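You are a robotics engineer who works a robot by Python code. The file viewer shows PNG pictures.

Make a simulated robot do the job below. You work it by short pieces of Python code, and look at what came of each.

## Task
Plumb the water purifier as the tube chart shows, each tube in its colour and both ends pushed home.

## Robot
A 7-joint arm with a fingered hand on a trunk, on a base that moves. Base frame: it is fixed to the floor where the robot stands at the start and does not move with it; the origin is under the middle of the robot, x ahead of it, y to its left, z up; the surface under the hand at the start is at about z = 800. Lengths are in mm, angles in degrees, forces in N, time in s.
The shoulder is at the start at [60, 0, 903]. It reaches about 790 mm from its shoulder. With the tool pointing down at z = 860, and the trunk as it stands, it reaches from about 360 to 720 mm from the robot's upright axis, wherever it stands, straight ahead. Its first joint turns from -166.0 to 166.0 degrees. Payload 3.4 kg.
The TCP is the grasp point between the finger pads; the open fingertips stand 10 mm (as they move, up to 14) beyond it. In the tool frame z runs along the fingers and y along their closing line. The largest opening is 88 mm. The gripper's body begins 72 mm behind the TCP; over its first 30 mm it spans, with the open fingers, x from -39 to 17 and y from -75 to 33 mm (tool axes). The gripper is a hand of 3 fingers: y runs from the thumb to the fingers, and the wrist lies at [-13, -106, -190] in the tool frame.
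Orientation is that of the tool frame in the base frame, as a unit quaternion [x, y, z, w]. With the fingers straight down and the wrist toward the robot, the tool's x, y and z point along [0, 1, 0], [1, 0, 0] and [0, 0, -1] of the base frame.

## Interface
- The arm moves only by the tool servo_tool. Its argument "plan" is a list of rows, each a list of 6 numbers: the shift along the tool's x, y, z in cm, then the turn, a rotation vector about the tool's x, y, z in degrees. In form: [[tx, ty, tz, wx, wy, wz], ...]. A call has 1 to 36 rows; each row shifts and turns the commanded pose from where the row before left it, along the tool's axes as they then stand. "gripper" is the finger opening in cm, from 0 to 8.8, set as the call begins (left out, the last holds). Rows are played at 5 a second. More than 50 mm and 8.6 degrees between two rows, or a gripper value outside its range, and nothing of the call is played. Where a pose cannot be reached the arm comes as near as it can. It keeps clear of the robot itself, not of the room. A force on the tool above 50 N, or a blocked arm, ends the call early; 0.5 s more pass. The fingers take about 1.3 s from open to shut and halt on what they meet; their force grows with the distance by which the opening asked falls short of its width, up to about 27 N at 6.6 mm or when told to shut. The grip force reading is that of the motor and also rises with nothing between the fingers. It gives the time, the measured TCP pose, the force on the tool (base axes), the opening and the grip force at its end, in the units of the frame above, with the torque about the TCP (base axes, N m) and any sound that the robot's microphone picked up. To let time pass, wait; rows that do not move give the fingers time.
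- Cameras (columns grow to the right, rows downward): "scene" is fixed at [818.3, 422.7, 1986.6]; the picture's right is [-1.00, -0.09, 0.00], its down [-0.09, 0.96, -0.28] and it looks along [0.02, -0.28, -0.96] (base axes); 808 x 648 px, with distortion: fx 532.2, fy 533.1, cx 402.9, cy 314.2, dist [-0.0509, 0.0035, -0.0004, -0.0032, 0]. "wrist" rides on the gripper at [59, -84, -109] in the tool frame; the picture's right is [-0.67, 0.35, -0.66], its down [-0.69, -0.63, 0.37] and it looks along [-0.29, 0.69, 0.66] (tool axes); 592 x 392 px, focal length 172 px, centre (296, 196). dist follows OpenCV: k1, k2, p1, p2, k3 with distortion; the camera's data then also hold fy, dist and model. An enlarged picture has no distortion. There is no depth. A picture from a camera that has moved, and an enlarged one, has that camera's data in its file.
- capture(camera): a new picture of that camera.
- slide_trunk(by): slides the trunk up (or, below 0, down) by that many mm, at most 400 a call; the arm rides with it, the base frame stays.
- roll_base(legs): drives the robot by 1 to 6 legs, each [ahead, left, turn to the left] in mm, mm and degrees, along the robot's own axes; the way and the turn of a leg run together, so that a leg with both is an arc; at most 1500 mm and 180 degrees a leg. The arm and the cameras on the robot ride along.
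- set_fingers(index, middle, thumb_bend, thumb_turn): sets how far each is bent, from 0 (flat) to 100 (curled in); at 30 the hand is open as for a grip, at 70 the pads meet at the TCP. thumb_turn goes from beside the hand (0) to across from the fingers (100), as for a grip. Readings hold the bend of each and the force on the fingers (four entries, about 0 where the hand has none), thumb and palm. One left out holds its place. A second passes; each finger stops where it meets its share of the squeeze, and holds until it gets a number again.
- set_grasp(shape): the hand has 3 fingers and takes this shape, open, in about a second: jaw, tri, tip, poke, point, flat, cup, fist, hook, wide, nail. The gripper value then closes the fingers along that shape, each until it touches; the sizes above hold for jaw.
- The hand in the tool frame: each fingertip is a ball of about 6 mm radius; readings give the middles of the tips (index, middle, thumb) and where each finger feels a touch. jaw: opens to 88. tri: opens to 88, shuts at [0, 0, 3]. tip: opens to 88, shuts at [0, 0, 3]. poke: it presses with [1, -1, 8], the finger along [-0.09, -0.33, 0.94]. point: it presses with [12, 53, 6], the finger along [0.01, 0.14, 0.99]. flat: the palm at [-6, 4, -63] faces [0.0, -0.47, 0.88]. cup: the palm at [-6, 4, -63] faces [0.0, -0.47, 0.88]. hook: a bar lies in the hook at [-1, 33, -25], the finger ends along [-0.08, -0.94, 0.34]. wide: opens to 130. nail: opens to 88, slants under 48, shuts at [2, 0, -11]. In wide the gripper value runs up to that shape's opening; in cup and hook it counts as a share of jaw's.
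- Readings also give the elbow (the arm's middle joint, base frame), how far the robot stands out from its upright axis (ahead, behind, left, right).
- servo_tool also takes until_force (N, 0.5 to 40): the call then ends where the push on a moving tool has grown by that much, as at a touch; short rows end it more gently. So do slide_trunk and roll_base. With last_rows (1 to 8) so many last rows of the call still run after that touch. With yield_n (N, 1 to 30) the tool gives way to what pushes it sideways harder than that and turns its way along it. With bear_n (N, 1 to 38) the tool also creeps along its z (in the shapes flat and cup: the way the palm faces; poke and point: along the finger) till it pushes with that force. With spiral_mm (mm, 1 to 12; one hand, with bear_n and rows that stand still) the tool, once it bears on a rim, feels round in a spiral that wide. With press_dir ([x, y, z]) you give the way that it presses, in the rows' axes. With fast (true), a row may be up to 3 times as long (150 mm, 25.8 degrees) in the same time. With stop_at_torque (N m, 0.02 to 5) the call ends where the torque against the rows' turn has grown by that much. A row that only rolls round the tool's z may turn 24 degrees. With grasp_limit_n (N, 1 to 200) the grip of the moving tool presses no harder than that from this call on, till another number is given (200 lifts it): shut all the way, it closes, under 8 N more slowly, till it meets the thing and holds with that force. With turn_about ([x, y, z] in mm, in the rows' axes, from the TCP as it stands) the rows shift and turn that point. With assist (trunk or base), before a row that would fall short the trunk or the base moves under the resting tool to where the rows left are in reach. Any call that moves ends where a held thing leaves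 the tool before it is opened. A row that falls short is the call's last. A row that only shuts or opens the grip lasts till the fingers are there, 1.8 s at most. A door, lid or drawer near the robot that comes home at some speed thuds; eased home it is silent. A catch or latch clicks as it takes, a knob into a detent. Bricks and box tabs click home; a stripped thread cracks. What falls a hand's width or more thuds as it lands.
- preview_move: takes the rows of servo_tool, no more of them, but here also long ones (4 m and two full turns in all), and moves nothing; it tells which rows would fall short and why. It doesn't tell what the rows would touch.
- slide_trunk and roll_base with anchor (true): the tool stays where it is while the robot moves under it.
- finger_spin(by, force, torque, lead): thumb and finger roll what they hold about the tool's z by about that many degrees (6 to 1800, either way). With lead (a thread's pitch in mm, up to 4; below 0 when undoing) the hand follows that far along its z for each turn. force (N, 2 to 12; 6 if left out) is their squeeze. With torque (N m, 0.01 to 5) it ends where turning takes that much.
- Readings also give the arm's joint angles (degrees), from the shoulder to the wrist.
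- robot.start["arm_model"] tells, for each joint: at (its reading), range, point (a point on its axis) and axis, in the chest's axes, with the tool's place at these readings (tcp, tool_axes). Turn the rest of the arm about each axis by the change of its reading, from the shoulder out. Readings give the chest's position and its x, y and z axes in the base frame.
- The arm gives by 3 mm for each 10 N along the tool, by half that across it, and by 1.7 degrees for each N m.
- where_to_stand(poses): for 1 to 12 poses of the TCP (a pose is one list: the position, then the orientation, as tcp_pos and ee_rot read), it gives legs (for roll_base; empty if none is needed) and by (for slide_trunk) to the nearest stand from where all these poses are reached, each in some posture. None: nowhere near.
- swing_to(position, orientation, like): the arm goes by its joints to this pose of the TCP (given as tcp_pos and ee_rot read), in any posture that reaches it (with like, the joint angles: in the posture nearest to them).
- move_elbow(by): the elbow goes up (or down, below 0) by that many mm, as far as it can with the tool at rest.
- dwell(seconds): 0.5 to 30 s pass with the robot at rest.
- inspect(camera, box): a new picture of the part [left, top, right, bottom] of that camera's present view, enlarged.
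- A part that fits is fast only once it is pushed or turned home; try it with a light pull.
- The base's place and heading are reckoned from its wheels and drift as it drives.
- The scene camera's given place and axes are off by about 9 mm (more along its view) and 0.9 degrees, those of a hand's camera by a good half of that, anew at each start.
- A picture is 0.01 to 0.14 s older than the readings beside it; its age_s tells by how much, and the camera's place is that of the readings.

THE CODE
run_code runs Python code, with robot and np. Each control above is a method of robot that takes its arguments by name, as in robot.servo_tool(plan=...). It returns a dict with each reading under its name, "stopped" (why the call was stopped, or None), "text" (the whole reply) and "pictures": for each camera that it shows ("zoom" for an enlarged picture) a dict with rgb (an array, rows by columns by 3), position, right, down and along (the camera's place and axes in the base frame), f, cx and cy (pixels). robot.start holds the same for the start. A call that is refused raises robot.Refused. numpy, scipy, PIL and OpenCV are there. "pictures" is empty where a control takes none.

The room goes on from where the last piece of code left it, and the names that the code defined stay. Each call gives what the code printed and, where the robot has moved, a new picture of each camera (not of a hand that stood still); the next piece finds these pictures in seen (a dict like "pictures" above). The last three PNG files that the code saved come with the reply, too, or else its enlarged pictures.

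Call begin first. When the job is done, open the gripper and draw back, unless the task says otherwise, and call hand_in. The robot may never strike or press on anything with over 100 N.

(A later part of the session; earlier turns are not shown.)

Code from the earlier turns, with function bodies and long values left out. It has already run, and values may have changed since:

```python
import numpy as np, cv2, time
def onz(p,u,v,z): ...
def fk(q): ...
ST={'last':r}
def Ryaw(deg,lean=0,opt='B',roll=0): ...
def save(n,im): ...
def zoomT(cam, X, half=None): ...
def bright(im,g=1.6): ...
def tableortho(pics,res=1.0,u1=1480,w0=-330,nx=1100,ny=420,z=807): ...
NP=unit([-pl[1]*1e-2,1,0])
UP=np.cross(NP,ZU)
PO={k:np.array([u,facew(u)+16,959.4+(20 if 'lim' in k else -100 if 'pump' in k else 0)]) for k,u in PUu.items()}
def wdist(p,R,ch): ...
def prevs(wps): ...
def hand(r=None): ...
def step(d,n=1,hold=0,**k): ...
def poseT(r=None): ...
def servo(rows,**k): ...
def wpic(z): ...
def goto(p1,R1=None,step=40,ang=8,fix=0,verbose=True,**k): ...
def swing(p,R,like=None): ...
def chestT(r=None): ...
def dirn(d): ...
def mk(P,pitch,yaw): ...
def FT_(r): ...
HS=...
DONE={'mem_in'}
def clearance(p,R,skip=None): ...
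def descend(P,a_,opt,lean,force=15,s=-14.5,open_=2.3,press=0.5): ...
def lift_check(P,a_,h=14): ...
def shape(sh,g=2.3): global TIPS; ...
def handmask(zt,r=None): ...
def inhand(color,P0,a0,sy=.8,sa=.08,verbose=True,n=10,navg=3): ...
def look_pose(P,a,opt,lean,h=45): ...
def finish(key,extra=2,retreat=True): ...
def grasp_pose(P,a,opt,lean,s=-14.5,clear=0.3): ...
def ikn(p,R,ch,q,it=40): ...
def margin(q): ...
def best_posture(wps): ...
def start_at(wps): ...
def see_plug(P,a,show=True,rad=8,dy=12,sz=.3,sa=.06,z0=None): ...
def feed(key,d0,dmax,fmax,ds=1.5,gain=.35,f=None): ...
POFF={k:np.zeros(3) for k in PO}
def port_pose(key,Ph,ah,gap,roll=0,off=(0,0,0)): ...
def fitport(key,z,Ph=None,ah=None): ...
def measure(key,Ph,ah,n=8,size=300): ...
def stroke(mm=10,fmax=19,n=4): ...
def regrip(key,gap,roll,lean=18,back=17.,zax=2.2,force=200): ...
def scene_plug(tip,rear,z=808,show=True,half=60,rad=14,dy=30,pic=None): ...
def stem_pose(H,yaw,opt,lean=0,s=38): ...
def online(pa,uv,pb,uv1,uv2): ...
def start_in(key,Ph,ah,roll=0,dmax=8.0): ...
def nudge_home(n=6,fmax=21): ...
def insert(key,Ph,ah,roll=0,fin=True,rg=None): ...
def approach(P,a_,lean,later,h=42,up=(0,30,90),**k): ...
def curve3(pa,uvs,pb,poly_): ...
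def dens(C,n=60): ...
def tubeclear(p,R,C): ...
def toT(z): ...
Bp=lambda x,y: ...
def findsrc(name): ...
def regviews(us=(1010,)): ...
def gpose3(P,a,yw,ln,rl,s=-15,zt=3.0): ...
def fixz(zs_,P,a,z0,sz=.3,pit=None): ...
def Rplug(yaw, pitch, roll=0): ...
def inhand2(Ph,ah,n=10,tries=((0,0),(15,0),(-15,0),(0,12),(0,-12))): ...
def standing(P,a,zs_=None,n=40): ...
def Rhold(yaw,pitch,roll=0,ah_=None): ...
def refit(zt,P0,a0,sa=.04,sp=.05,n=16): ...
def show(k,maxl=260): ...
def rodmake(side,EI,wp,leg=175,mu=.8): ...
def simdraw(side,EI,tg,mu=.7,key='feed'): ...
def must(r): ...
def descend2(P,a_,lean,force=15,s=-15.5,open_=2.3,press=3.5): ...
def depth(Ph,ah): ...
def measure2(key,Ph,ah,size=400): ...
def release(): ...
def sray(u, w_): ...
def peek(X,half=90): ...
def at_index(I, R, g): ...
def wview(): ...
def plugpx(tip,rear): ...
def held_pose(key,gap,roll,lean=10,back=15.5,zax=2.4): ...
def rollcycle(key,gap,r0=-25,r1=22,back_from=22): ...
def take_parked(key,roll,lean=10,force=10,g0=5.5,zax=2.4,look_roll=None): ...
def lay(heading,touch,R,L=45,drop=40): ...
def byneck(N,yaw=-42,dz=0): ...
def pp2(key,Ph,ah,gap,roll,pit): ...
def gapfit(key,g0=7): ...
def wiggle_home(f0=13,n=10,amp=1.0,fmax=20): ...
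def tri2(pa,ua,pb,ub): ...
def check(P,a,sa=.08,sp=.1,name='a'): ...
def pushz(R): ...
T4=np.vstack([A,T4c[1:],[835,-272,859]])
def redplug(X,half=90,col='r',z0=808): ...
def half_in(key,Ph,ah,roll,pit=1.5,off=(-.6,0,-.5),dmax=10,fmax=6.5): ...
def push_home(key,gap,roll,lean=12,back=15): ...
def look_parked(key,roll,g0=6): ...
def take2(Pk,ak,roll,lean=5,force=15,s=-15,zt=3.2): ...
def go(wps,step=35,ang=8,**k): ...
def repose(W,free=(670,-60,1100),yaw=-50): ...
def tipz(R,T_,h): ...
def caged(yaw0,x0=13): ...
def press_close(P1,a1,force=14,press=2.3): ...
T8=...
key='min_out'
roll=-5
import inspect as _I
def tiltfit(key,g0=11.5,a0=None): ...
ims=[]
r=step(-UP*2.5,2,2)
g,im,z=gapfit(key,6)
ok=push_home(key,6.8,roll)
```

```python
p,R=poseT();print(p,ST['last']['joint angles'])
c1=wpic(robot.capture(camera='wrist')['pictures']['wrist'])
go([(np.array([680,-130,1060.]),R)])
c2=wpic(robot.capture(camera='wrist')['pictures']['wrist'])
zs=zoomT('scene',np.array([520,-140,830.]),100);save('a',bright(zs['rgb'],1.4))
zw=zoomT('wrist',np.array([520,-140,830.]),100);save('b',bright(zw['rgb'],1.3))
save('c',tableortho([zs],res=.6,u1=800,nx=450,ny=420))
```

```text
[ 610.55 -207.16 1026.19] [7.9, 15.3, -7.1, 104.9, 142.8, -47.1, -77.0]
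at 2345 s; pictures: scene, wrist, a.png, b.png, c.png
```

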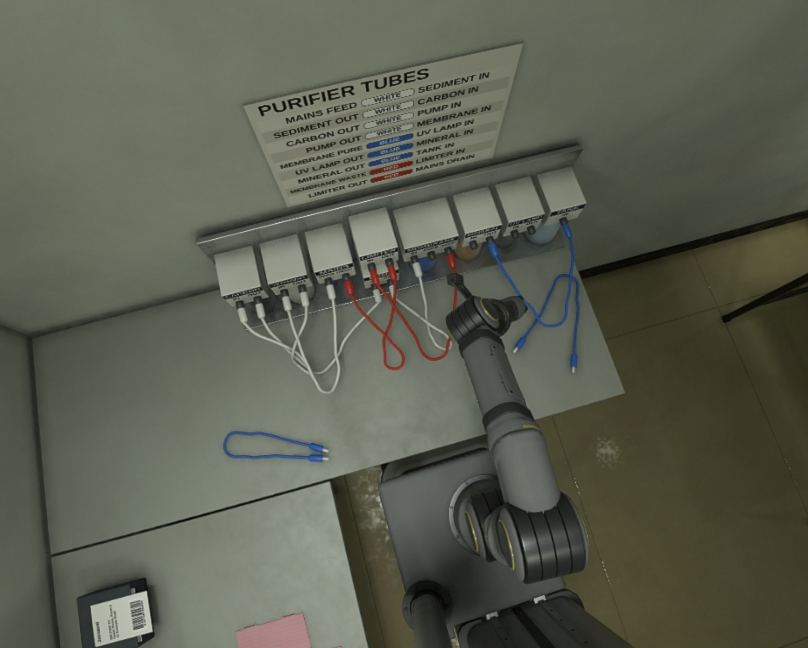

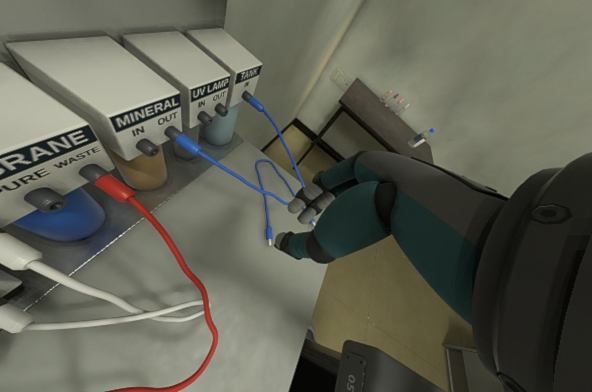

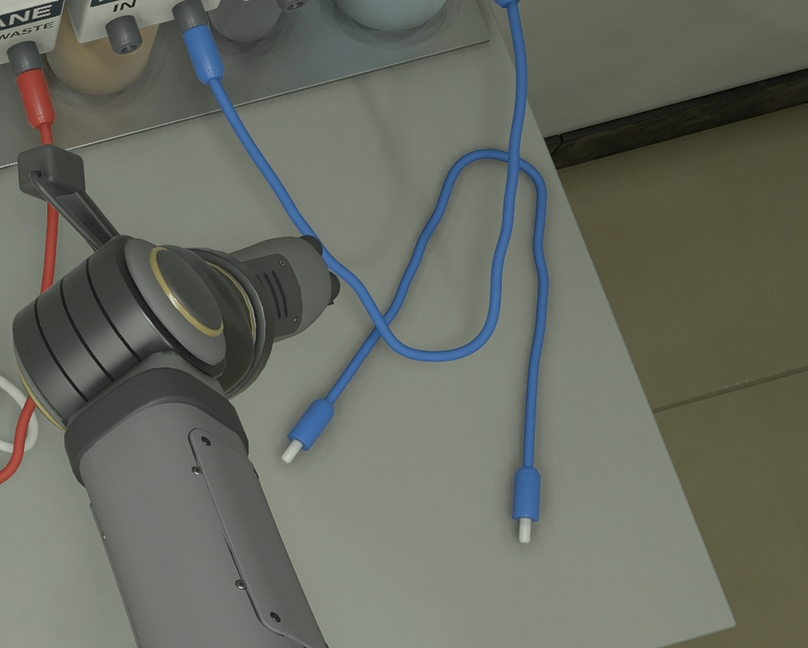

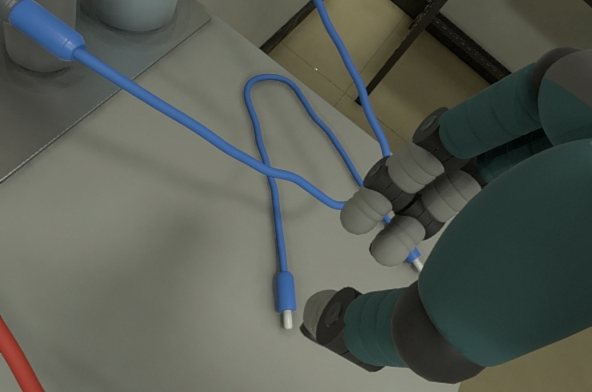

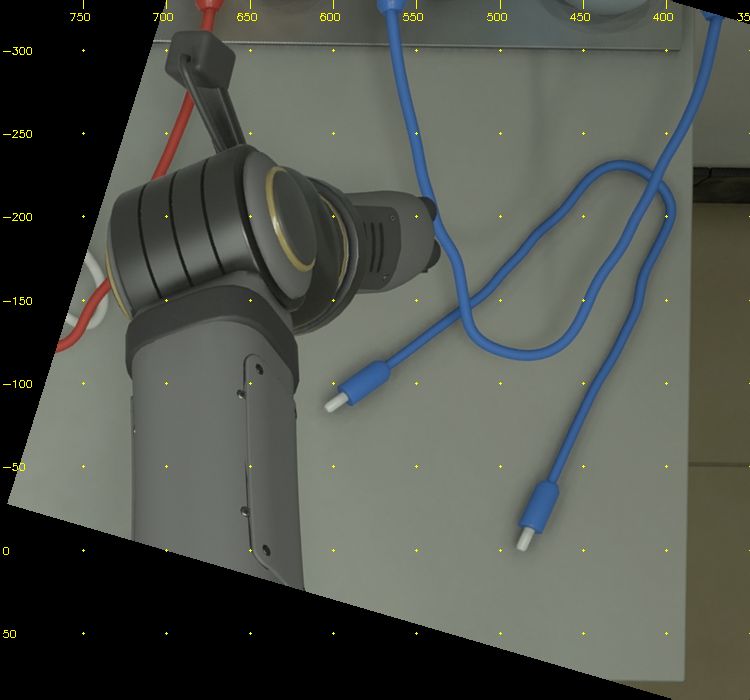

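```python
def curve3(pa,A,pb,B):
    B=np.array(B,float);Bd=np.vstack([B[i]+(B[i+1]-B[i])*t for i in range(len(B)-1) for t in np.linspace(0,1,30)[:,None]])
    out=[]
    for u in A:
        rs=[tri2(pa,u,pb,b) for b in Bd];k=int(np.argmin([r[1] for r in rs]));out.append(np.r_[rs[k][0],rs[k][1],k])
    return np.array(out)
print(curve3(zs,[(215,85),(250,155),(310,240),(350,280),(390,340)],zw,[(60,40),(82,55),(160,110),(230,150),(290,178),(335,203),(370,210)]))
print(curve3(zs,[(497,280),(510,200),(518,100),(516,40)],zw,[(320,5),(345,50),(370,115),(388,155),(392,190)]))
for z_ in (860,875,890):print(z_,onz(zs,435,356,z_),onz(zs,390,340,z_),onz(zs,480,343,z_))
P,a_,zz=scene_plug((289,456),(327,404),pic=zs)
print(HS)
```

```text
[[ 609.35 -267.26  956.47    0.1    32.  ]
 [ 601.13 -227.55  944.52    0.07   62.  ]
 [ 581.05 -177.33  926.63    0.25  102.  ]
 [ 561.39 -154.63  905.76    0.36  119.  ]
 [ 548.76 -118.46  895.24    0.02  151.  ]]
[[ 489.51 -128.88  919.9     0.3    66.  ]
 [ 471.77 -166.32  934.2     0.32   37.  ]
 [ 451.83 -212.5   945.08    7.59    0.  ]
 [ 447.06 -227.63  949.42   39.96    0.  ]]
860 [ 515.88 -109.41  860.  ] [ 536.99 -125.43  860.  ] [ 488.67 -109.39  860.  ]
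875 [ 521.16 -106.66  875.  ] [ 542.   -122.47  875.  ] [ 494.31 -106.63  875.  ]
890 [ 526.45 -103.9   890.  ] [ 547.01 -119.51  890.  ] [ 499.95 -103.88  890.  ]
scene plug [593.29 -92.12 807.85] yaw 36 score 0.65
[((5, 17, -8), 8), ((-9, 17, -8), 8), ((7, 27, -28), 9), ((-11, 27, -28), 9), ((9, 26, -50), 10), ((-13, 26, -50), 10), ((0, -20, -8), 8), ((-2, -30, -25), 10), ((-6, -38, -48), 16), ((3, 12, -78), 15), ((-22, 12, -78), 15), ((3, -20, -88), 15), ((-24, -20, -88), 15), ((-11, -52, -88), 27), ((-13, -64, -134), 42), ((-13, -85, -162), 42), ((-13, -106, -190), 55), ((62, -91, -116), 20), ((42, -82, -128), 10)]
at 2345 s; pictures: sp.png
```

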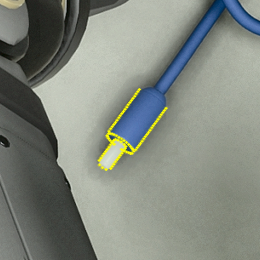

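```python
T7=np.array([(610,-298,959),(609,-267,956),(601,-228,945),(581,-177,927),(561,-155,906),(549,-118,895),(528,-103,896),(503,-103,903),(489,-129,920),(472,-166,934),(450,-220,950),(439,-265,959),(439,-298,959)],float)
ch=chestT()
lp=look_pose(P,a_,'B',5);gp=grasp_pose(P,a_,'B',5,-15.5)
for n,g in (('look',lp),('grasp',gp)):print(n,g[0],tubeclear(*g,T7),tubeclear(*g,T8),clearance(*g),wdist(*g,ch))
P0,a0=mk([13.5,-1.5,4],5,0)
for rl in (-13,-5,0,5):
    g=port_pose('uv_out',P0,a0,8,rl);print(rl,g[0],tubeclear(*g,T7),clearance(*g,skip='uv_out'),wdist(*g,ch))
print(POFF)
```

```text
look [ 560.68 -115.79  856.06] (-8.8, 5) (134.2, 4) [(55.3, 'table', 6), (55.8, 'table', 1), (57.1, 'table', 0)] 422.397976305268
grasp [ 582.06 -100.14  811.06] (-6.6, 12) (122.6, 4) [(10.3, 'table', 6), (10.8, 'table', 1), (12.1, 'table', 0)] 405.7296332317519
-13 [ 513.11 -262.68  962.13] (34.2, 3) [(30.7, 'tank', 2), (32.2, 'uv_in', 6), (32.3, 'tank', 3)] 509.18564249166866
-5 [ 513.46 -262.69  962.4 ] (39.7, 3) [(31.0, 'uv_in', 6), (36.0, 'uv_in', 7), (36.2, 'block394', 4)] 496.5205614980582
0 [ 513.7  -262.69  962.54] (43.3, 3) [(30.3, 'uv_in', 6), (34.5, 'uv_in', 7), (36.3, 'block394', 4)] 489.48318145025246
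5 [ 513.95 -262.7   962.66] (45.9, 1) [(29.8, 'uv_in', 6), (33.0, 'uv_in', 7), (36.3, 'block495', 4)] 483.22406378050516
{'carbon_in': array([ 2.24, -0.37, -0.59]), 'carbon_out': array([ 1.26, -0.77, -0.12]), 'sed_in': array([-0.09, -1.48, -0.09]), 'sed_out': array([-0.2 , -0.68,  0.02]), 'feed': array([-1.25,  0.44,  0.71]), 'drain': array([-0.36, -2.22, -0.03]), 'lim_in': array([-1.03,  0.45,  0.94]), 'lim_out': array([-0.34, -0.94,  0.12]), 'pump_in': array([ 1.24, -0.45, -0.72]), 'pump_out': array([0., 0., 0.]), 'mem_in': array([0., 0., 0.]), 'pure': array([0., 0., 0.]), 'waste': array([-0.57, -1.33,  0.21]), 'min_in': array([0., 0., 0.]), 'min_out': array([-0.62, -2.73,  0.1 ]), 'uv_in': array([0., 0., 0.]), 'uv_out': array([-0.66, -0.79,  0.33]), 'tank': array([ 0.34, -0.09, -0.24])}
at 2345 s; pictures: none, as the robot has not moved
```

```python
gp=grasp_pose(P,a_,'B',4,-15.5);lp=(gp[0]+[0,0,40]+gp[1][:,0]*0-gp[1][:,1]*8,gp[1])
hi=(lp[0]+a_*30+[0,0,130],lp[1]);mid=(lp[0]+a_*25+[0,0,20],lp[1])
for g in (hi,mid,lp,gp):print(tubeclear(*g,T7))
W2=[(np.array([640,-75,826.]),Ryaw(30,4)),(np.array([660,-95,835.]),Ryaw(0,4)),(np.array([660,-105,850.]),Ryaw(-28,4)),(np.array([640,-130,930.]),Ryaw(-60,4)),(np.array([590,-180,1000.]),Ryaw(-85,4)),(np.array([515,-240,985.]),Ryaw(-91,4)),port_pose('uv_out',P0,a0,8,0)]
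for g in W2:print(g[0],tubeclear(*g,T7),tubeclear(*g,T8),round(wdist(*g,ch)))
print(prevs([hi,mid,lp,gp]+W2))
```

```text
(93.5, 1)
(41.9, 5)
(13.6, 5)
(-5.4, 12)
[640. -75. 826.] (55.8, 12) (75.5, 4) 329
[660. -95. 835.] (65.7, 10) (55.3, 4) 276
[ 660. -105.  850.] (66.2, 5) (63.5, 4) 253
[ 640. -130.  930.] (46.1, 2) (73.2, 6) 285
[ 590. -180. 1000.] (65.3, 0) (117.0, 6) 388
[ 515. -240.  985.] (53.6, 1) (153.2, 8) 474
[ 513.7  -262.69  962.54] (43.3, 3) (136.8, 13) 489
would fall short: row 3, 4, 5, 6, 7, 8 (row 3: joint 2, 7 at its end (1 is at the shoulder); short by 32.0 mm and 32.0 degrees; another posture of the arm reaches the last pose; with assist the robot looks for a place from which the rows are in reach)
at 2345 s; pictures: scene, wrist
```

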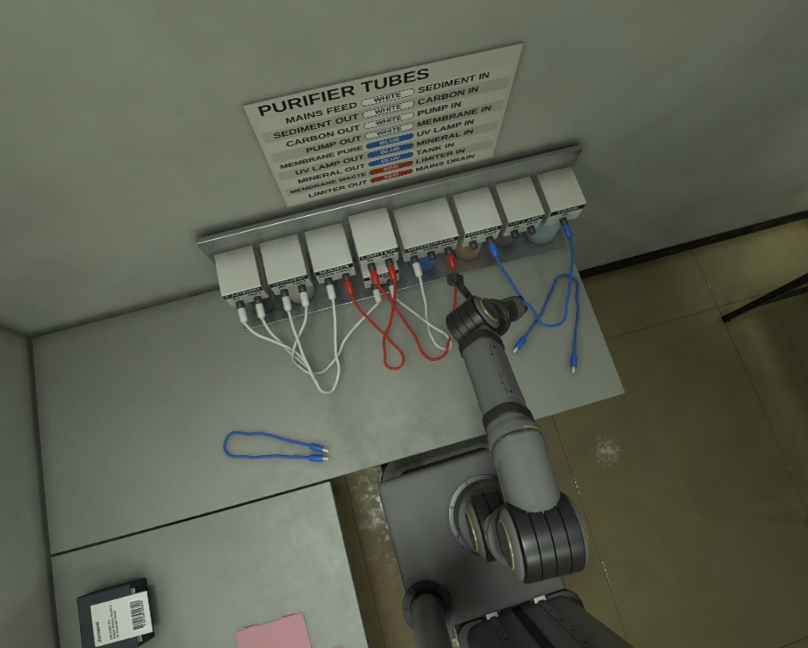

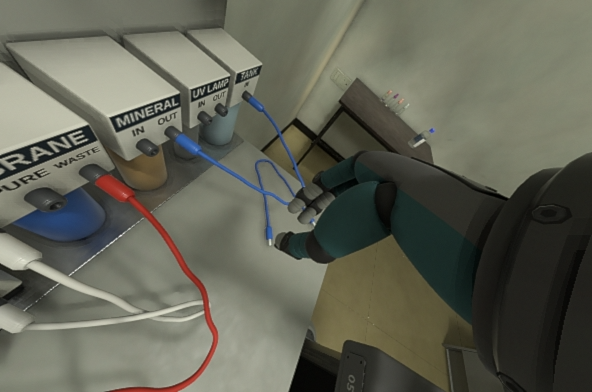

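```python
print(ST['last']['joint angles'],[j['range'] for j in robot.start['arm_model']['joints']] if 'joints' in robot.start['arm_model'] else robot.start['arm_model'])
hi2=(hi[0]+[20,0,30],hi[1])
q=best_posture([hi2,mid,lp,gp]+W2)
W3=[(np.array([630,-75,826.]),Ryaw(30,4)),(np.array([635,-90,835.]),Ryaw(0,4)),(np.array([630,-95,850.]),Ryaw(-28,4)),(np.array([620,-120,930.]),Ryaw(-60,4))]+W2[4:]
for g in W3:print(g[0],tubeclear(*g,T7),tubeclear(*g,T8),round(wdist(*g,ch)))
q=best_posture([hi2,mid,lp,gp]+W3)
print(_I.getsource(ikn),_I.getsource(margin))
```

```text
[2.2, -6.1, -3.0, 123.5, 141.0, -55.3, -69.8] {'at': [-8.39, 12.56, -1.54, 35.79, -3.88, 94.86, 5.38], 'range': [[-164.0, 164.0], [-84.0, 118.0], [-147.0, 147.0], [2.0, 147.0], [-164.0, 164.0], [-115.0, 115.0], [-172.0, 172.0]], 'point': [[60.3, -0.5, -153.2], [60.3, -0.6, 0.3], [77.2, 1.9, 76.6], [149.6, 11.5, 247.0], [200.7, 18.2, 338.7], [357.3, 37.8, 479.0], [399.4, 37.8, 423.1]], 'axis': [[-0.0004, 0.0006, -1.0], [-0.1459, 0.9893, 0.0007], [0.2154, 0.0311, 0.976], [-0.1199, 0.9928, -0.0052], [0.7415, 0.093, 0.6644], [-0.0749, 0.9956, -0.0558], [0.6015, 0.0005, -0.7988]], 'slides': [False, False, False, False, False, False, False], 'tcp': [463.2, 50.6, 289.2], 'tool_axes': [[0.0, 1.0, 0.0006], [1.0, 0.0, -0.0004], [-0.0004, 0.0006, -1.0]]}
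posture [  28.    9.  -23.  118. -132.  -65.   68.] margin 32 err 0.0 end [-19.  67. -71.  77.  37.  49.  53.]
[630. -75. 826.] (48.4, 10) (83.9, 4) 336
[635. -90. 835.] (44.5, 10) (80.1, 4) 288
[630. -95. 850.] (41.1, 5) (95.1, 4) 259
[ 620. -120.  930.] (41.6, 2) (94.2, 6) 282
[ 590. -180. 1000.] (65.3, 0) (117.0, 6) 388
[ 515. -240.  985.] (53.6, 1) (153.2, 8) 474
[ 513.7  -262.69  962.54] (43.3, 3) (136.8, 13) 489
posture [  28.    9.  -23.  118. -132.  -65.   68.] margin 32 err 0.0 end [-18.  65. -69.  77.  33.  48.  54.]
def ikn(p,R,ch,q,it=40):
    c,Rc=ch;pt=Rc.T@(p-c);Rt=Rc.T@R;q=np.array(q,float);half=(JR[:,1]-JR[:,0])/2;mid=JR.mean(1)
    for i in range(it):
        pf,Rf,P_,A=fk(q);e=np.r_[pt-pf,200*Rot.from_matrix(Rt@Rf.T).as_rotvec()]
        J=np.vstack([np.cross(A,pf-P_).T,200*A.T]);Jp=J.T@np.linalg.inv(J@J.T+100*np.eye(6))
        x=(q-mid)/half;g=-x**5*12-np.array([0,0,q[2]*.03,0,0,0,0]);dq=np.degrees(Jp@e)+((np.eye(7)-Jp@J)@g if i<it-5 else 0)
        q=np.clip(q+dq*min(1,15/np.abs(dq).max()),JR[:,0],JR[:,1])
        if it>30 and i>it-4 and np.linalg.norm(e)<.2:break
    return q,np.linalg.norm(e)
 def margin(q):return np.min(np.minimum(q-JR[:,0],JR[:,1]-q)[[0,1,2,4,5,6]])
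at 2345 s; pictures: none, as the robot has not moved
```

```python
def swingcheck(q0,q1,n=16):
    c,Rc=chestT();out=[]
    for t in np.linspace(0,1,n):
        pf,Rf,_,_=fk(np.array(q0)*(1-t)+np.array(q1)*t);p_=c+Rc@pf;R_=Rc@Rf
        out.append((p_.round(),clearance(p_,R_)[0],min(tubeclear(p_,R_,C)[0] for C in (T7,T8))))
    return out
p,R=poseT();fr=(np.array([620,-80,1090.]),R)
go([fr]);q0=np.array(ST['last']['joint angles'])
top=(np.array([600,-70,1060.]),hi[1]);q1,e=ikn(*top,chestT(),q);print(q0,q1,e)
for o in swingcheck(q0,q1):print(o)
```

```text
[  6.6 -16.2 -10.7 127.7 141.7 -53.9 -83.6] [  71.26  -84.    -56.63  147.   -164.    -36.3  -172.  ] 699.7793088650254
(array([ 845., -184., 1392.]), (183.8, 'wall', 3), 416.5)
(array([ 719., -148., 1424.]), (215.4, 'wall', 4), 472.7)
(array([ 616.,  -67., 1469.]), (287.0, 'wall', 4), 538.7)
(array([ 553.,   47., 1520.]), (377.1, 'wall', 16), 607.4)
(array([ 542.,  175., 1567.]), (421.1, 'wall', 16), 653.0)
(array([ 581.,  294., 1605.]), (468.1, 'wall', 16), 698.9)
(array([ 659.,  384., 1630.]), (517.2, 'wall', 16), 743.9)
(array([ 756.,  432., 1644.]), (567.5, 'wall', 16), 774.8)
(array([ 850.,  436., 1647.]), (617.9, 'wall', 16), 798.1)
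(array([ 921.,  406., 1643.]), (667.5, 'wall', 16), 808.4)
(array([ 958.,  357., 1635.]), (715.0, 'wall', 16), 807.4)
(array([ 958.,  308., 1623.]), (703.0, 'wall', 6), 801.2)
(array([ 928.,  276., 1606.]), (679.7, 'wall', 6), 793.1)
(array([ 881.,  274., 1582.]), (672.4, 'wall', 1), 785.4)
(array([ 833.,  302., 1547.]), (656.4, 'table', 17), 770.4)
(array([ 801.,  357., 1500.]), (622.1, 'table', 17), 756.5)
at 2346 s; pictures: scene, wrist
```

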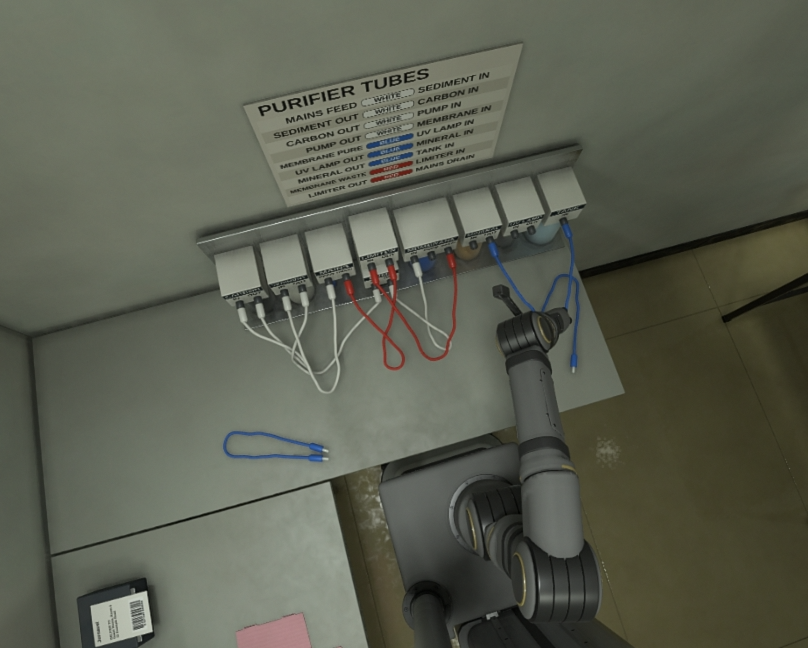

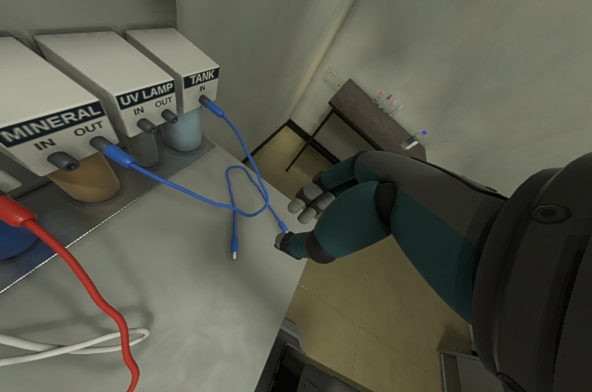

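```python
q0=np.array(robot.start['arm_model']['at'],float)
qa=np.array(ST['last']['joint angles'])
qb,e=ikn(*top,chestT(),q);print(qa,qb,e,chestT()[0])
for o in swingcheck(qa,qb):print(o)
```

```text
[  6.6 -16.2 -10.7 127.7 141.7 -53.9 -83.6] [  32.95    6.84  -20.78  111.05 -136.38  -72.69   73.93] 2.0696971464909385e-06 [ 796.8   279.51 1102.49]
(array([ 621.,  -80., 1087.]), (212.0, 'min_out', 0), 182.6)
(array([ 558.,  -75., 1116.]), (236.2, 'min_out', 6), 208.3)
(array([ 506.,  -74., 1158.]), (260.8, 'wall', 17), 234.7)
(array([ 469.,  -80., 1209.]), (258.0, 'wall', 17), 271.0)
(array([ 449.,  -93., 1262.]), (254.0, 'wall', 17), 313.0)
(array([ 447., -113., 1311.]), (249.5, 'wall', 17), 320.3)
(array([ 460., -139., 1349.]), (245.8, 'wall', 17), 316.8)
(array([ 486., -168., 1372.]), (225.0, 'wall', 0), 314.0)
(array([ 519., -196., 1375.]), (198.5, 'wall', 0), 311.9)
(array([ 555., -218., 1358.]), (177.0, 'wall', 0), 309.0)
(array([ 588., -231., 1322.]), (164.5, 'wall', 0), 294.9)
(array([ 614., -230., 1272.]), (162.4, 'wall', 1), 283.4)
(array([ 628., -213., 1214.]), (173.9, 'wall', 1), 246.9)
(array([ 631., -180., 1154.]), (190.5, 'block590', 1), 204.9)
(array([ 621., -131., 1101.]), (180.2, 'min_out', 1), 177.2)
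(array([ 600.,  -70., 1060.]), (192.9, 'min_out', 1), 156.8)
at 2346 s; pictures: none, as the robot has not moved
```

```python
r=swing(*top,qb);ST['last']=r
print(prevs([hi,mid,lp,gp]+W3))
go([hi,mid,lp],gripper=2.4);goto(*lp,fix=1)
P,a_,zz=see_plug(P,a_)
```

```text
swing [ 599.14  -70.28 1059.49] None [27.6, 7.3, -26.5, 110.8, -135.7, -73.3, 73.8] elb [ 750.  165. 1357.]
every row is in reach
goto [577.77 -93.63 851.21] err [0.36 0.01 0.49] 0.1 deg stop None F [ 0.3   0.21 -0.4 ] q [37.8, 40.8, -15.9, 108.2, -115.4, -57.0, 45.5] elb [ 667.   68. 1279.]
plug [594.6  -91.83 806.94] yaw 34.5 pitch -0.4 score 0.88/154 moved [ 1.31  0.28 -0.91]
at 2355 s; pictures: scene, wrist, look.png
```

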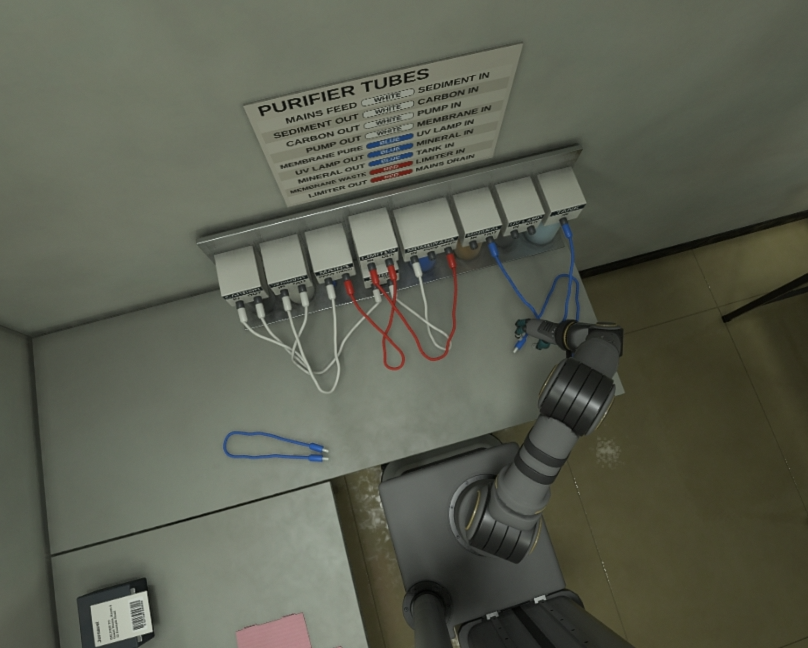

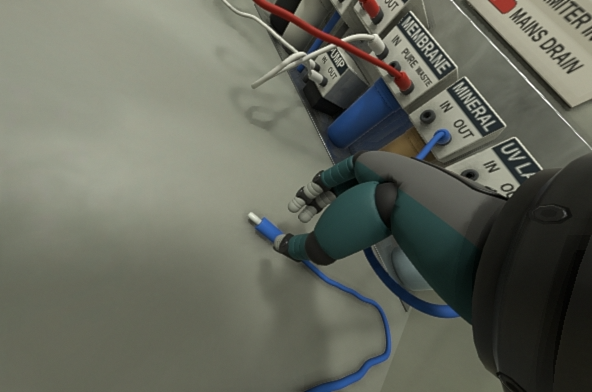

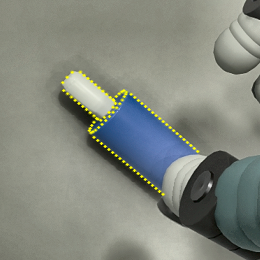

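```python
descend2(P,a_,5,force=15,s=-15.5,open_=2.4,press=2.5)
p,R=poseT();Ph,ah=check(p+R@P0,R@a0);print(Ph,ah)
```

```text
down at [ 0.43  1.37 -1.98] [-0.34  1.09  3.7 ] [0.1, 0.5, 0.0, 0.0, 3.0, 0.0] [None, [-13.0, 17.0, 10.3], [-3.0, -20.9, 8.7]]
w 12.4 ff 15.0 [7.8, 4.2, 0.0, 0.0, 13.0, 0.0] tips [[5.3, 9.4, 3.3], [-9.8, 10.1, 3.1], [1.6, -12.9, 1.3]] touch [[4.3, 5.8, 2.4], [-9.5, 6.8, 2.3], [-0.4, -10.3, 2.8]] F [ 0.65 -0.26  1.6 ] stop None []
refit P [12.7  -1.5   4.18] pitch 5.0 yaw 0.3 tip [26.45 -1.43  5.38] y0 -1.6 score 0.89
depth [0.2, -0.9, 1.9] touch dz [-0.9, -0.8, 1.5]
[12.7  -1.5   4.18] [1.   0.01 0.09]
at 2361 s; pictures: scene, wrist, a.png
```

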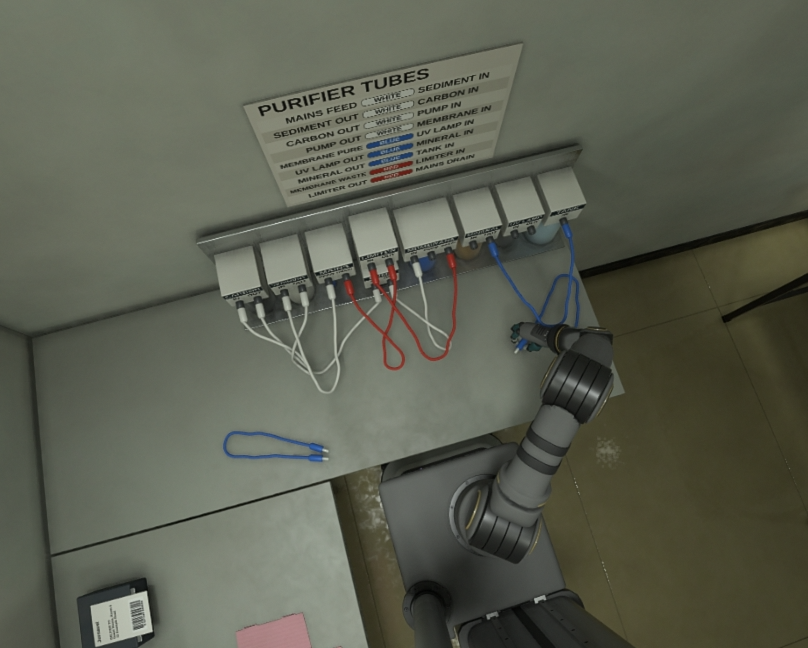

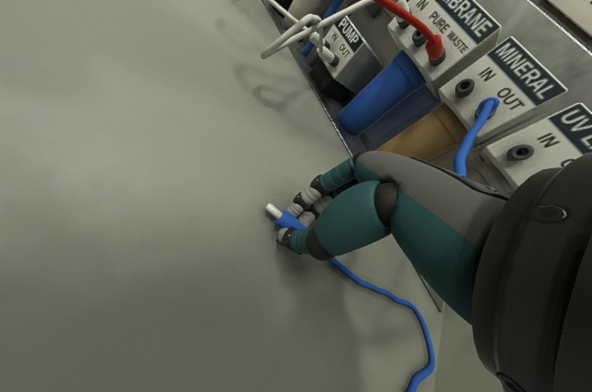

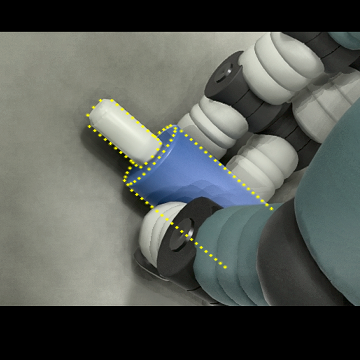

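```python
p,R=poseT();go([(p+[0,0,10]+a_*4,R)],step=5)
go(W3[:3],step=12,ang=4);hand()
```

```text
w 9.8 ff 14.9 [8.2, 5.1, 0.0, 0.0, 13.5, 0.0] tips [[4.5, 8.9, 2.9], [-8.7, 10.2, 3.0], [-0.3, -12.3, 2.0]] touch [[4.1, 5.5, 3.3], [-9.5, 6.5, 2.7], [-0.1, -9.4, 1.8]] F [-0.7  -0.69  0.3 ] stop None []
at 2368 s; pictures: scene, wrist
```

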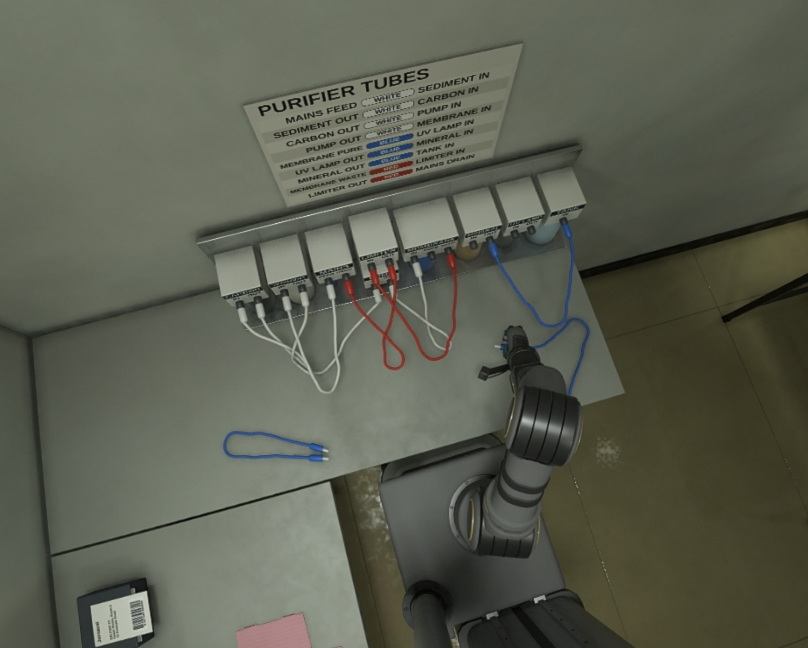

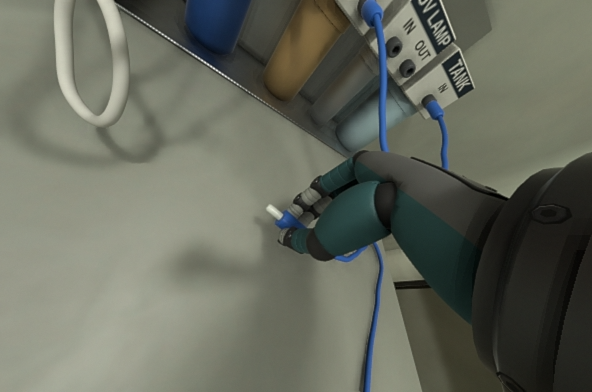

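```python
zs=zoomT('scene',np.array([560,-40,830.]),100);save('c',tableortho([zs],res=.7,u1=850,nx=500,ny=480))
```

```text
at 2371 s; pictures: c.png
```

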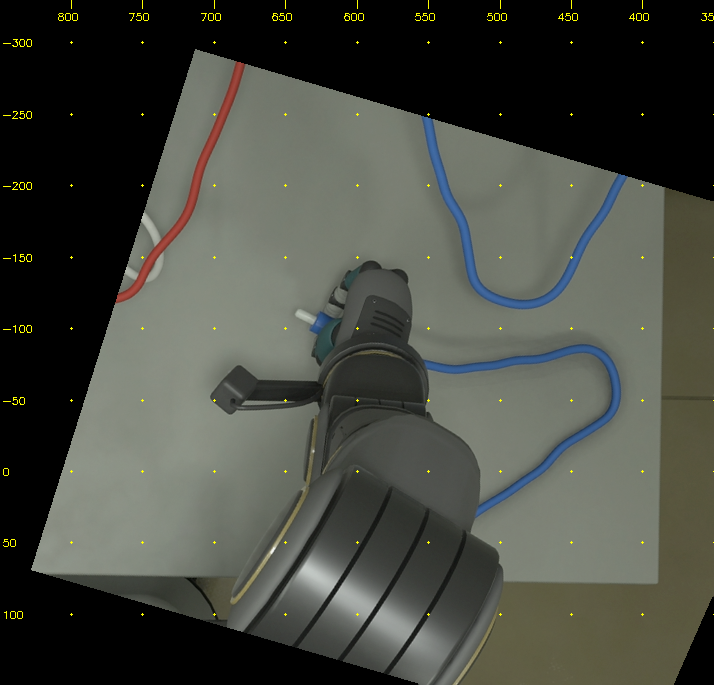

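```python
W4=[(np.array([650,-125,885.]),Ryaw(-48,4)),(np.array([645,-160,945.]),Ryaw(-75,4))]
for g in W4:print(g[0],tubeclear(*g,T7),tubeclear(*g,T8),round(wdist(*g,ch)))
go(W4,step=12,ang=4);hand()
```

```text
[ 650. -125.  885.] (47.9, 3) (60.8, 7) 269
[ 645. -160.  945.] (42.2, 0) (57.4, 6) 333
w 9.7 ff 15.5 [8.1, 4.7, 0.0, 0.0, 12.9, 0.0] tips [[6.1, 8.2, 3.2], [-8.7, 10.2, 3.0], [0.9, -13.6, 2.0]] touch [[5.7, 5.6, 3.6], [-9.1, 6.3, 3.5], [1.3, -9.0, 2.9]] F [ 0.5   0.99 -0.1 ] stop None []
at 2377 s; pictures: scene, wrist
```

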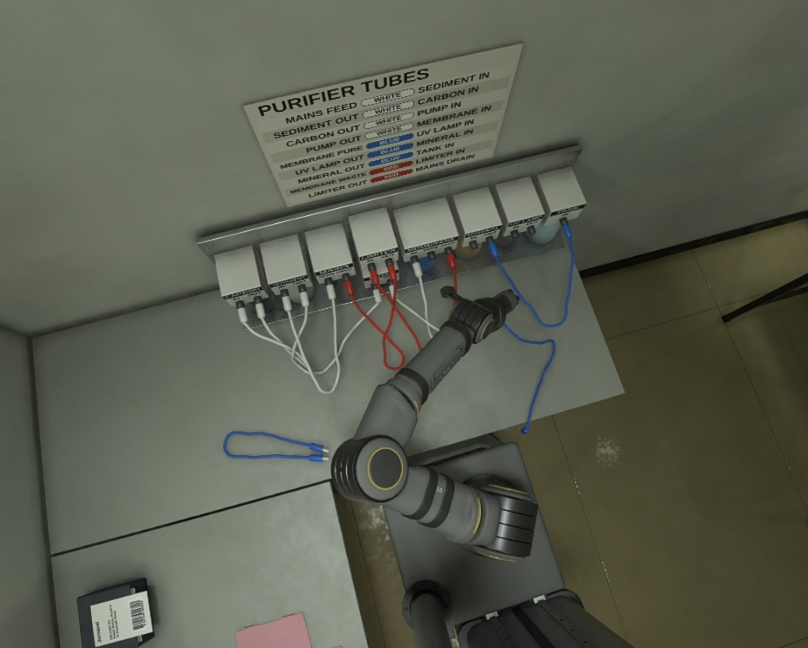

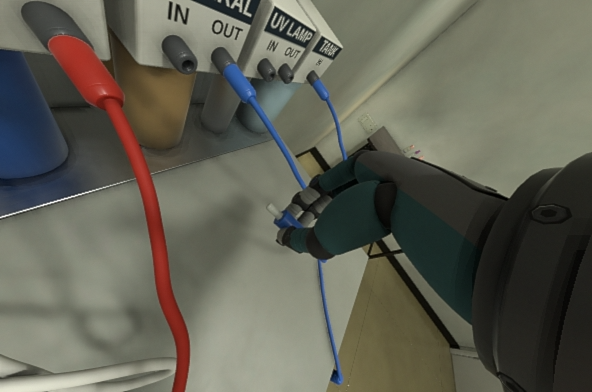

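```python
zs=zoomT('scene',np.array([570,0,830.]),80);save('a',bright(zs['rgb'],1.4))
zw=zoomT('wrist',np.array([600,40,800.]),90);save('b',bright(zw['rgb'],1.3))
save('c',tableortho([zs],res=.7,u1=800,nx=450,ny=480))
p,R=poseT();Ph,ah=check(p+R@Ph,R@ah,name='d')
```

```text
refit P [12.93 -2.02  1.75] pitch -11.2 yaw -1.6 tip [26.46 -2.41 -0.93] y0 -2.3 score 0.79
depth [-0.1, 3.0, 2.1] touch dz [0.4, 0.5, 0.9]
at 2381 s; pictures: b.png, c.png, d.png
```

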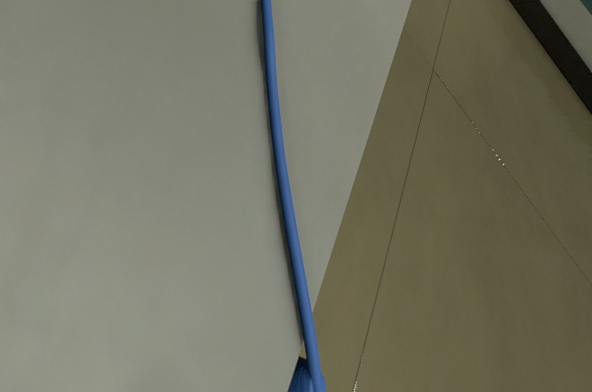

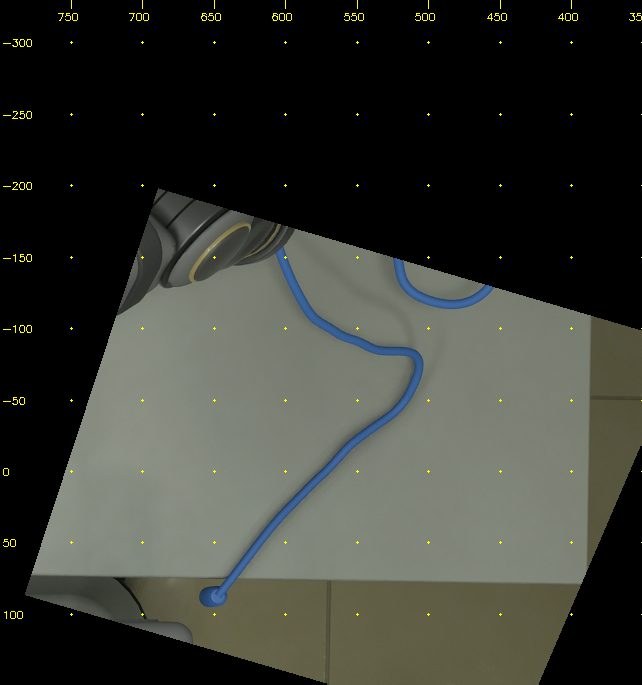

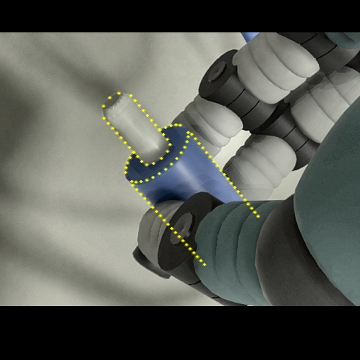

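```python
for xy,h in (((650,-170),-35),((655,-180),-25),((645,-185),-35),((640,-190),-45),((660,-160),-30)):
    g=(np.array([*xy,813.]),Ryaw(h,4));print(xy,h,tubeclear(*g,T7),tubeclear(*g,T8),tubeclear(*g,T4),round(wdist(*g,ch)),clearance(*g)[:1])
```

```text
(650, -170) -35 (37.7, 10) (20.2, 17) (34.4, 17) 323 [(12.4, 'table', 1)]
(655, -180) -25 (39.9, 10) (21.1, 17) (38.3, 17) 332 [(12.4, 'table', 1)]
(645, -185) -35 (33.3, 10) (13.7, 17) (29.8, 17) 338 [(12.4, 'table', 1)]
(640, -190) -45 (30.9, 10) (7.3, 17) (28.0, 17) 346 [(12.4, 'table', 1)]
(660, -160) -30 (47.0, 10) (26.8, 17) (43.5, 17) 311 [(12.4, 'table', 1)]
at 2381 s; pictures: none, as the robot has not moved
```

```python
gp=grasp_pose(np.array([648,-180,808.])+dirn(-35)*13,dirn(-35),'B',5,-15.5)
go([(np.array([648,-175,880.]),Ryaw(-42,4)),(gp[0]+[0,0,10],gp[1])],step=20,ang=7)
for i in range(10):
    r=step([0,0,-1.3],1,1);f=FT_(r)
    if f[2]>2.5:break
print(poseT()[0]-gp[0],f);hand()
p,R=poseT();Ph,ah=check(p+R@P0,R@a0)
```

```text
[-0.46  0.26  2.74] [ 1.83 -0.26  3.9 ]
w 9.2 ff 14.8 [8.7, 5.4, 0.0, 0.0, 14.0, 0.0] tips [[5.4, 9.6, 3.5], [-9.6, 10.4, 2.8], [0.2, -12.3, 3.2]] touch [[4.4, 6.4, 3.6], [-9.8, 5.4, 4.2], [0.0, -8.4, 3.1]] F [ 1.82 -0.29  3.9 ] stop None []
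refit P [11.95 -0.77  3.6 ] pitch -6.1 yaw 0.9 tip [25.67 -0.55  2.13] y0 -1.2 score 0.84
depth [0.8, 3.1, 1.7] touch dz [0.1, 1.4, -0.1]
at 2388 s; pictures: scene, wrist, a.png
```

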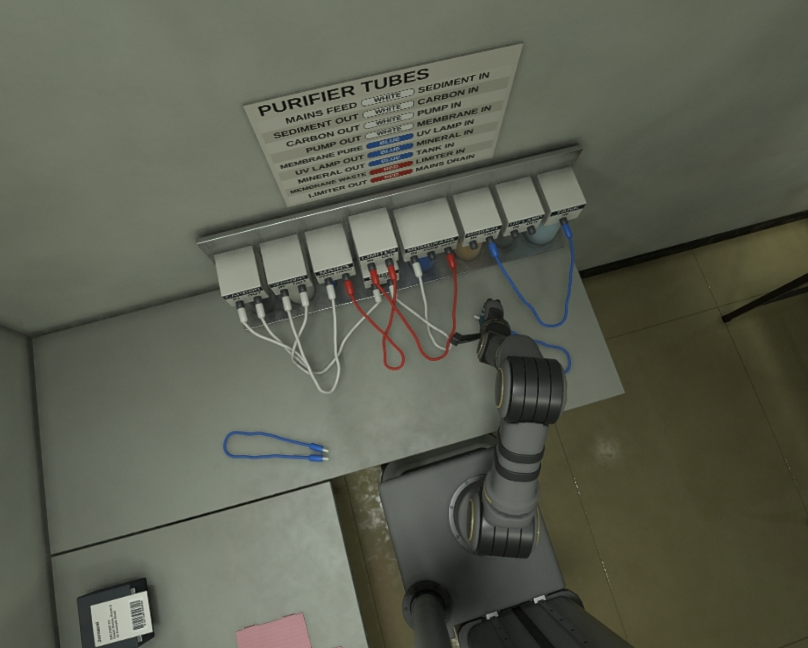

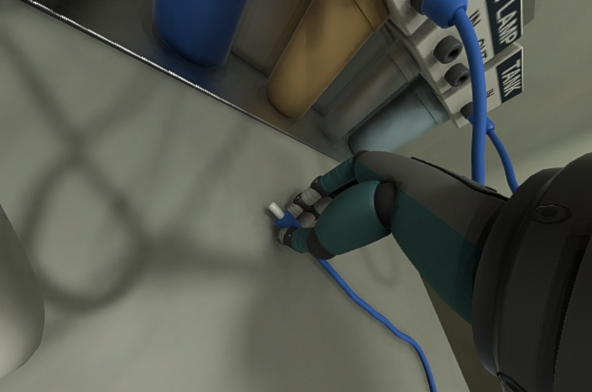

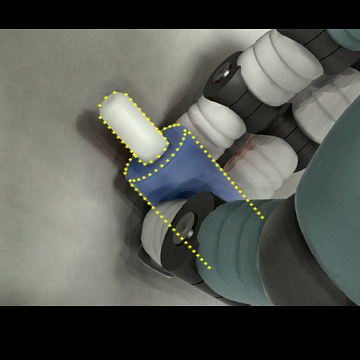

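```python
servo([[0]*6]*3,gripper=2.4)
p,R=poseT();go([(p+[0,0,30],R)],step=8)
Ps,as_,zz=see_plug(p+R@P0*[1,1,0]*0+dirn(-35)*13*1+[0,0,808-p[2]],dirn(-35),rad=12,dy=20)
go([(np.array([645,-170,900.]),Ryaw(-42,4)),(np.array([645,-160,980.]),Ryaw(-75,4))])
zs=zoomT('scene',np.array([570,-40,830.]),100);save('c',tableortho([zs],res=.7,u1=800,nx=450,ny=480))
```

```text
plug [ 659.42 -181.86  807.72] yaw -45.9 pitch -1.1 score 0.76/154 moved [ 1.91  4.83 -0.28]
at 2393 s; pictures: scene, wrist, look.png, c.png
```

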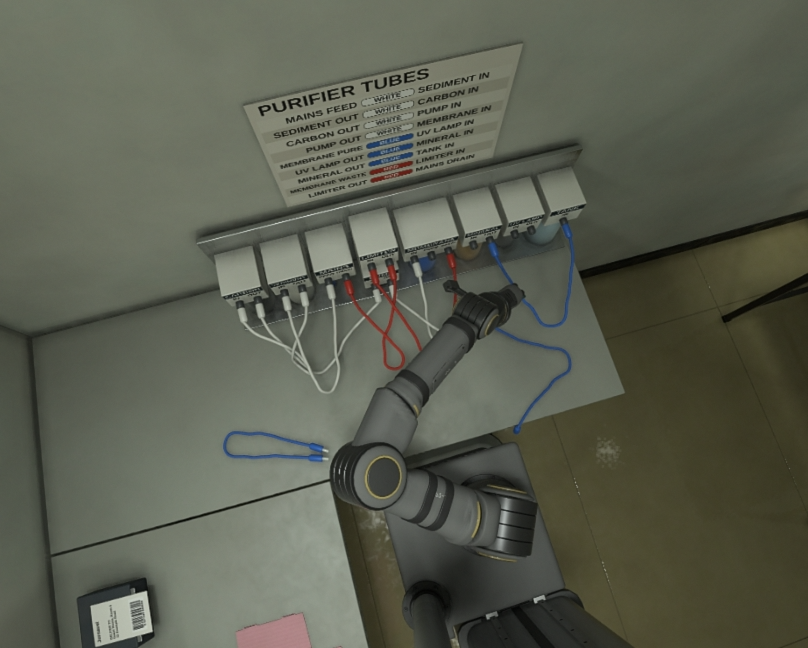

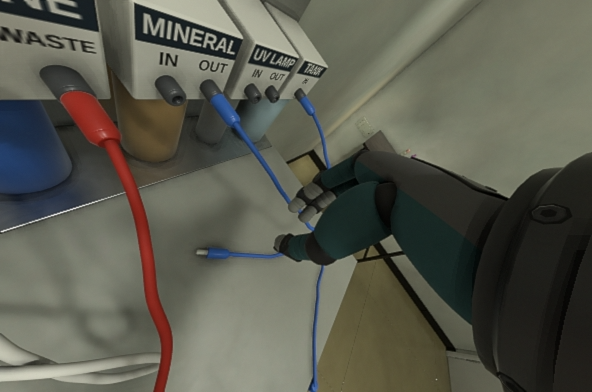

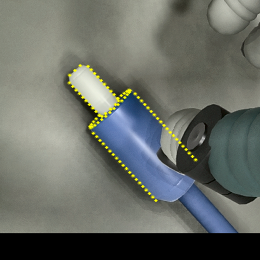

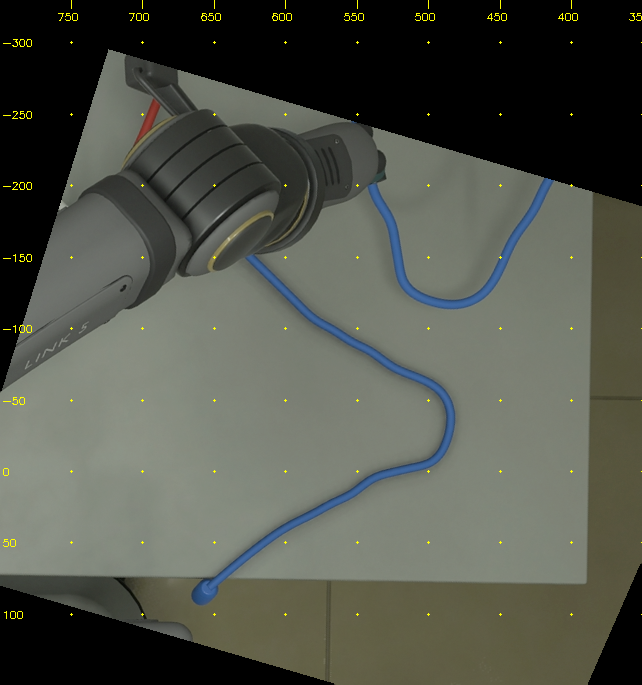

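```python
Pt=np.array([613,50,803.]);at=dirn(38)
gt=grasp_pose(Pt,at,'B',0,0)
Wt=[(np.array([610,-120,930.]),Ryaw(-35,2)),(np.array([590,-40,880.]),Ryaw(15,0)),(gt[0]+[0,0,35],gt[1])]
for g in Wt+[gt]:print(g[0],tubeclear(*g,T7),tubeclear(*g,T8),round(wdist(*g,ch)))
print(prevs(Wt+[gt,(gt[0]+[0,0,40],gt[1]),(gt[0]+[0,-80,30],gt[1])]))
```

```text
[ 610. -120.  930.] (36.4, 2) (110.2, 6) 280
[590. -40. 880.] (51.1, 3) (137.0, 2) 296
[614.54  51.27 845.61] (137.3, 10) (171.2, 2) 283
[614.54  51.27 810.61] (134.9, 10) (171.9, 4) 294
every row is in reach
at 2393 s; pictures: scene, wrist
```

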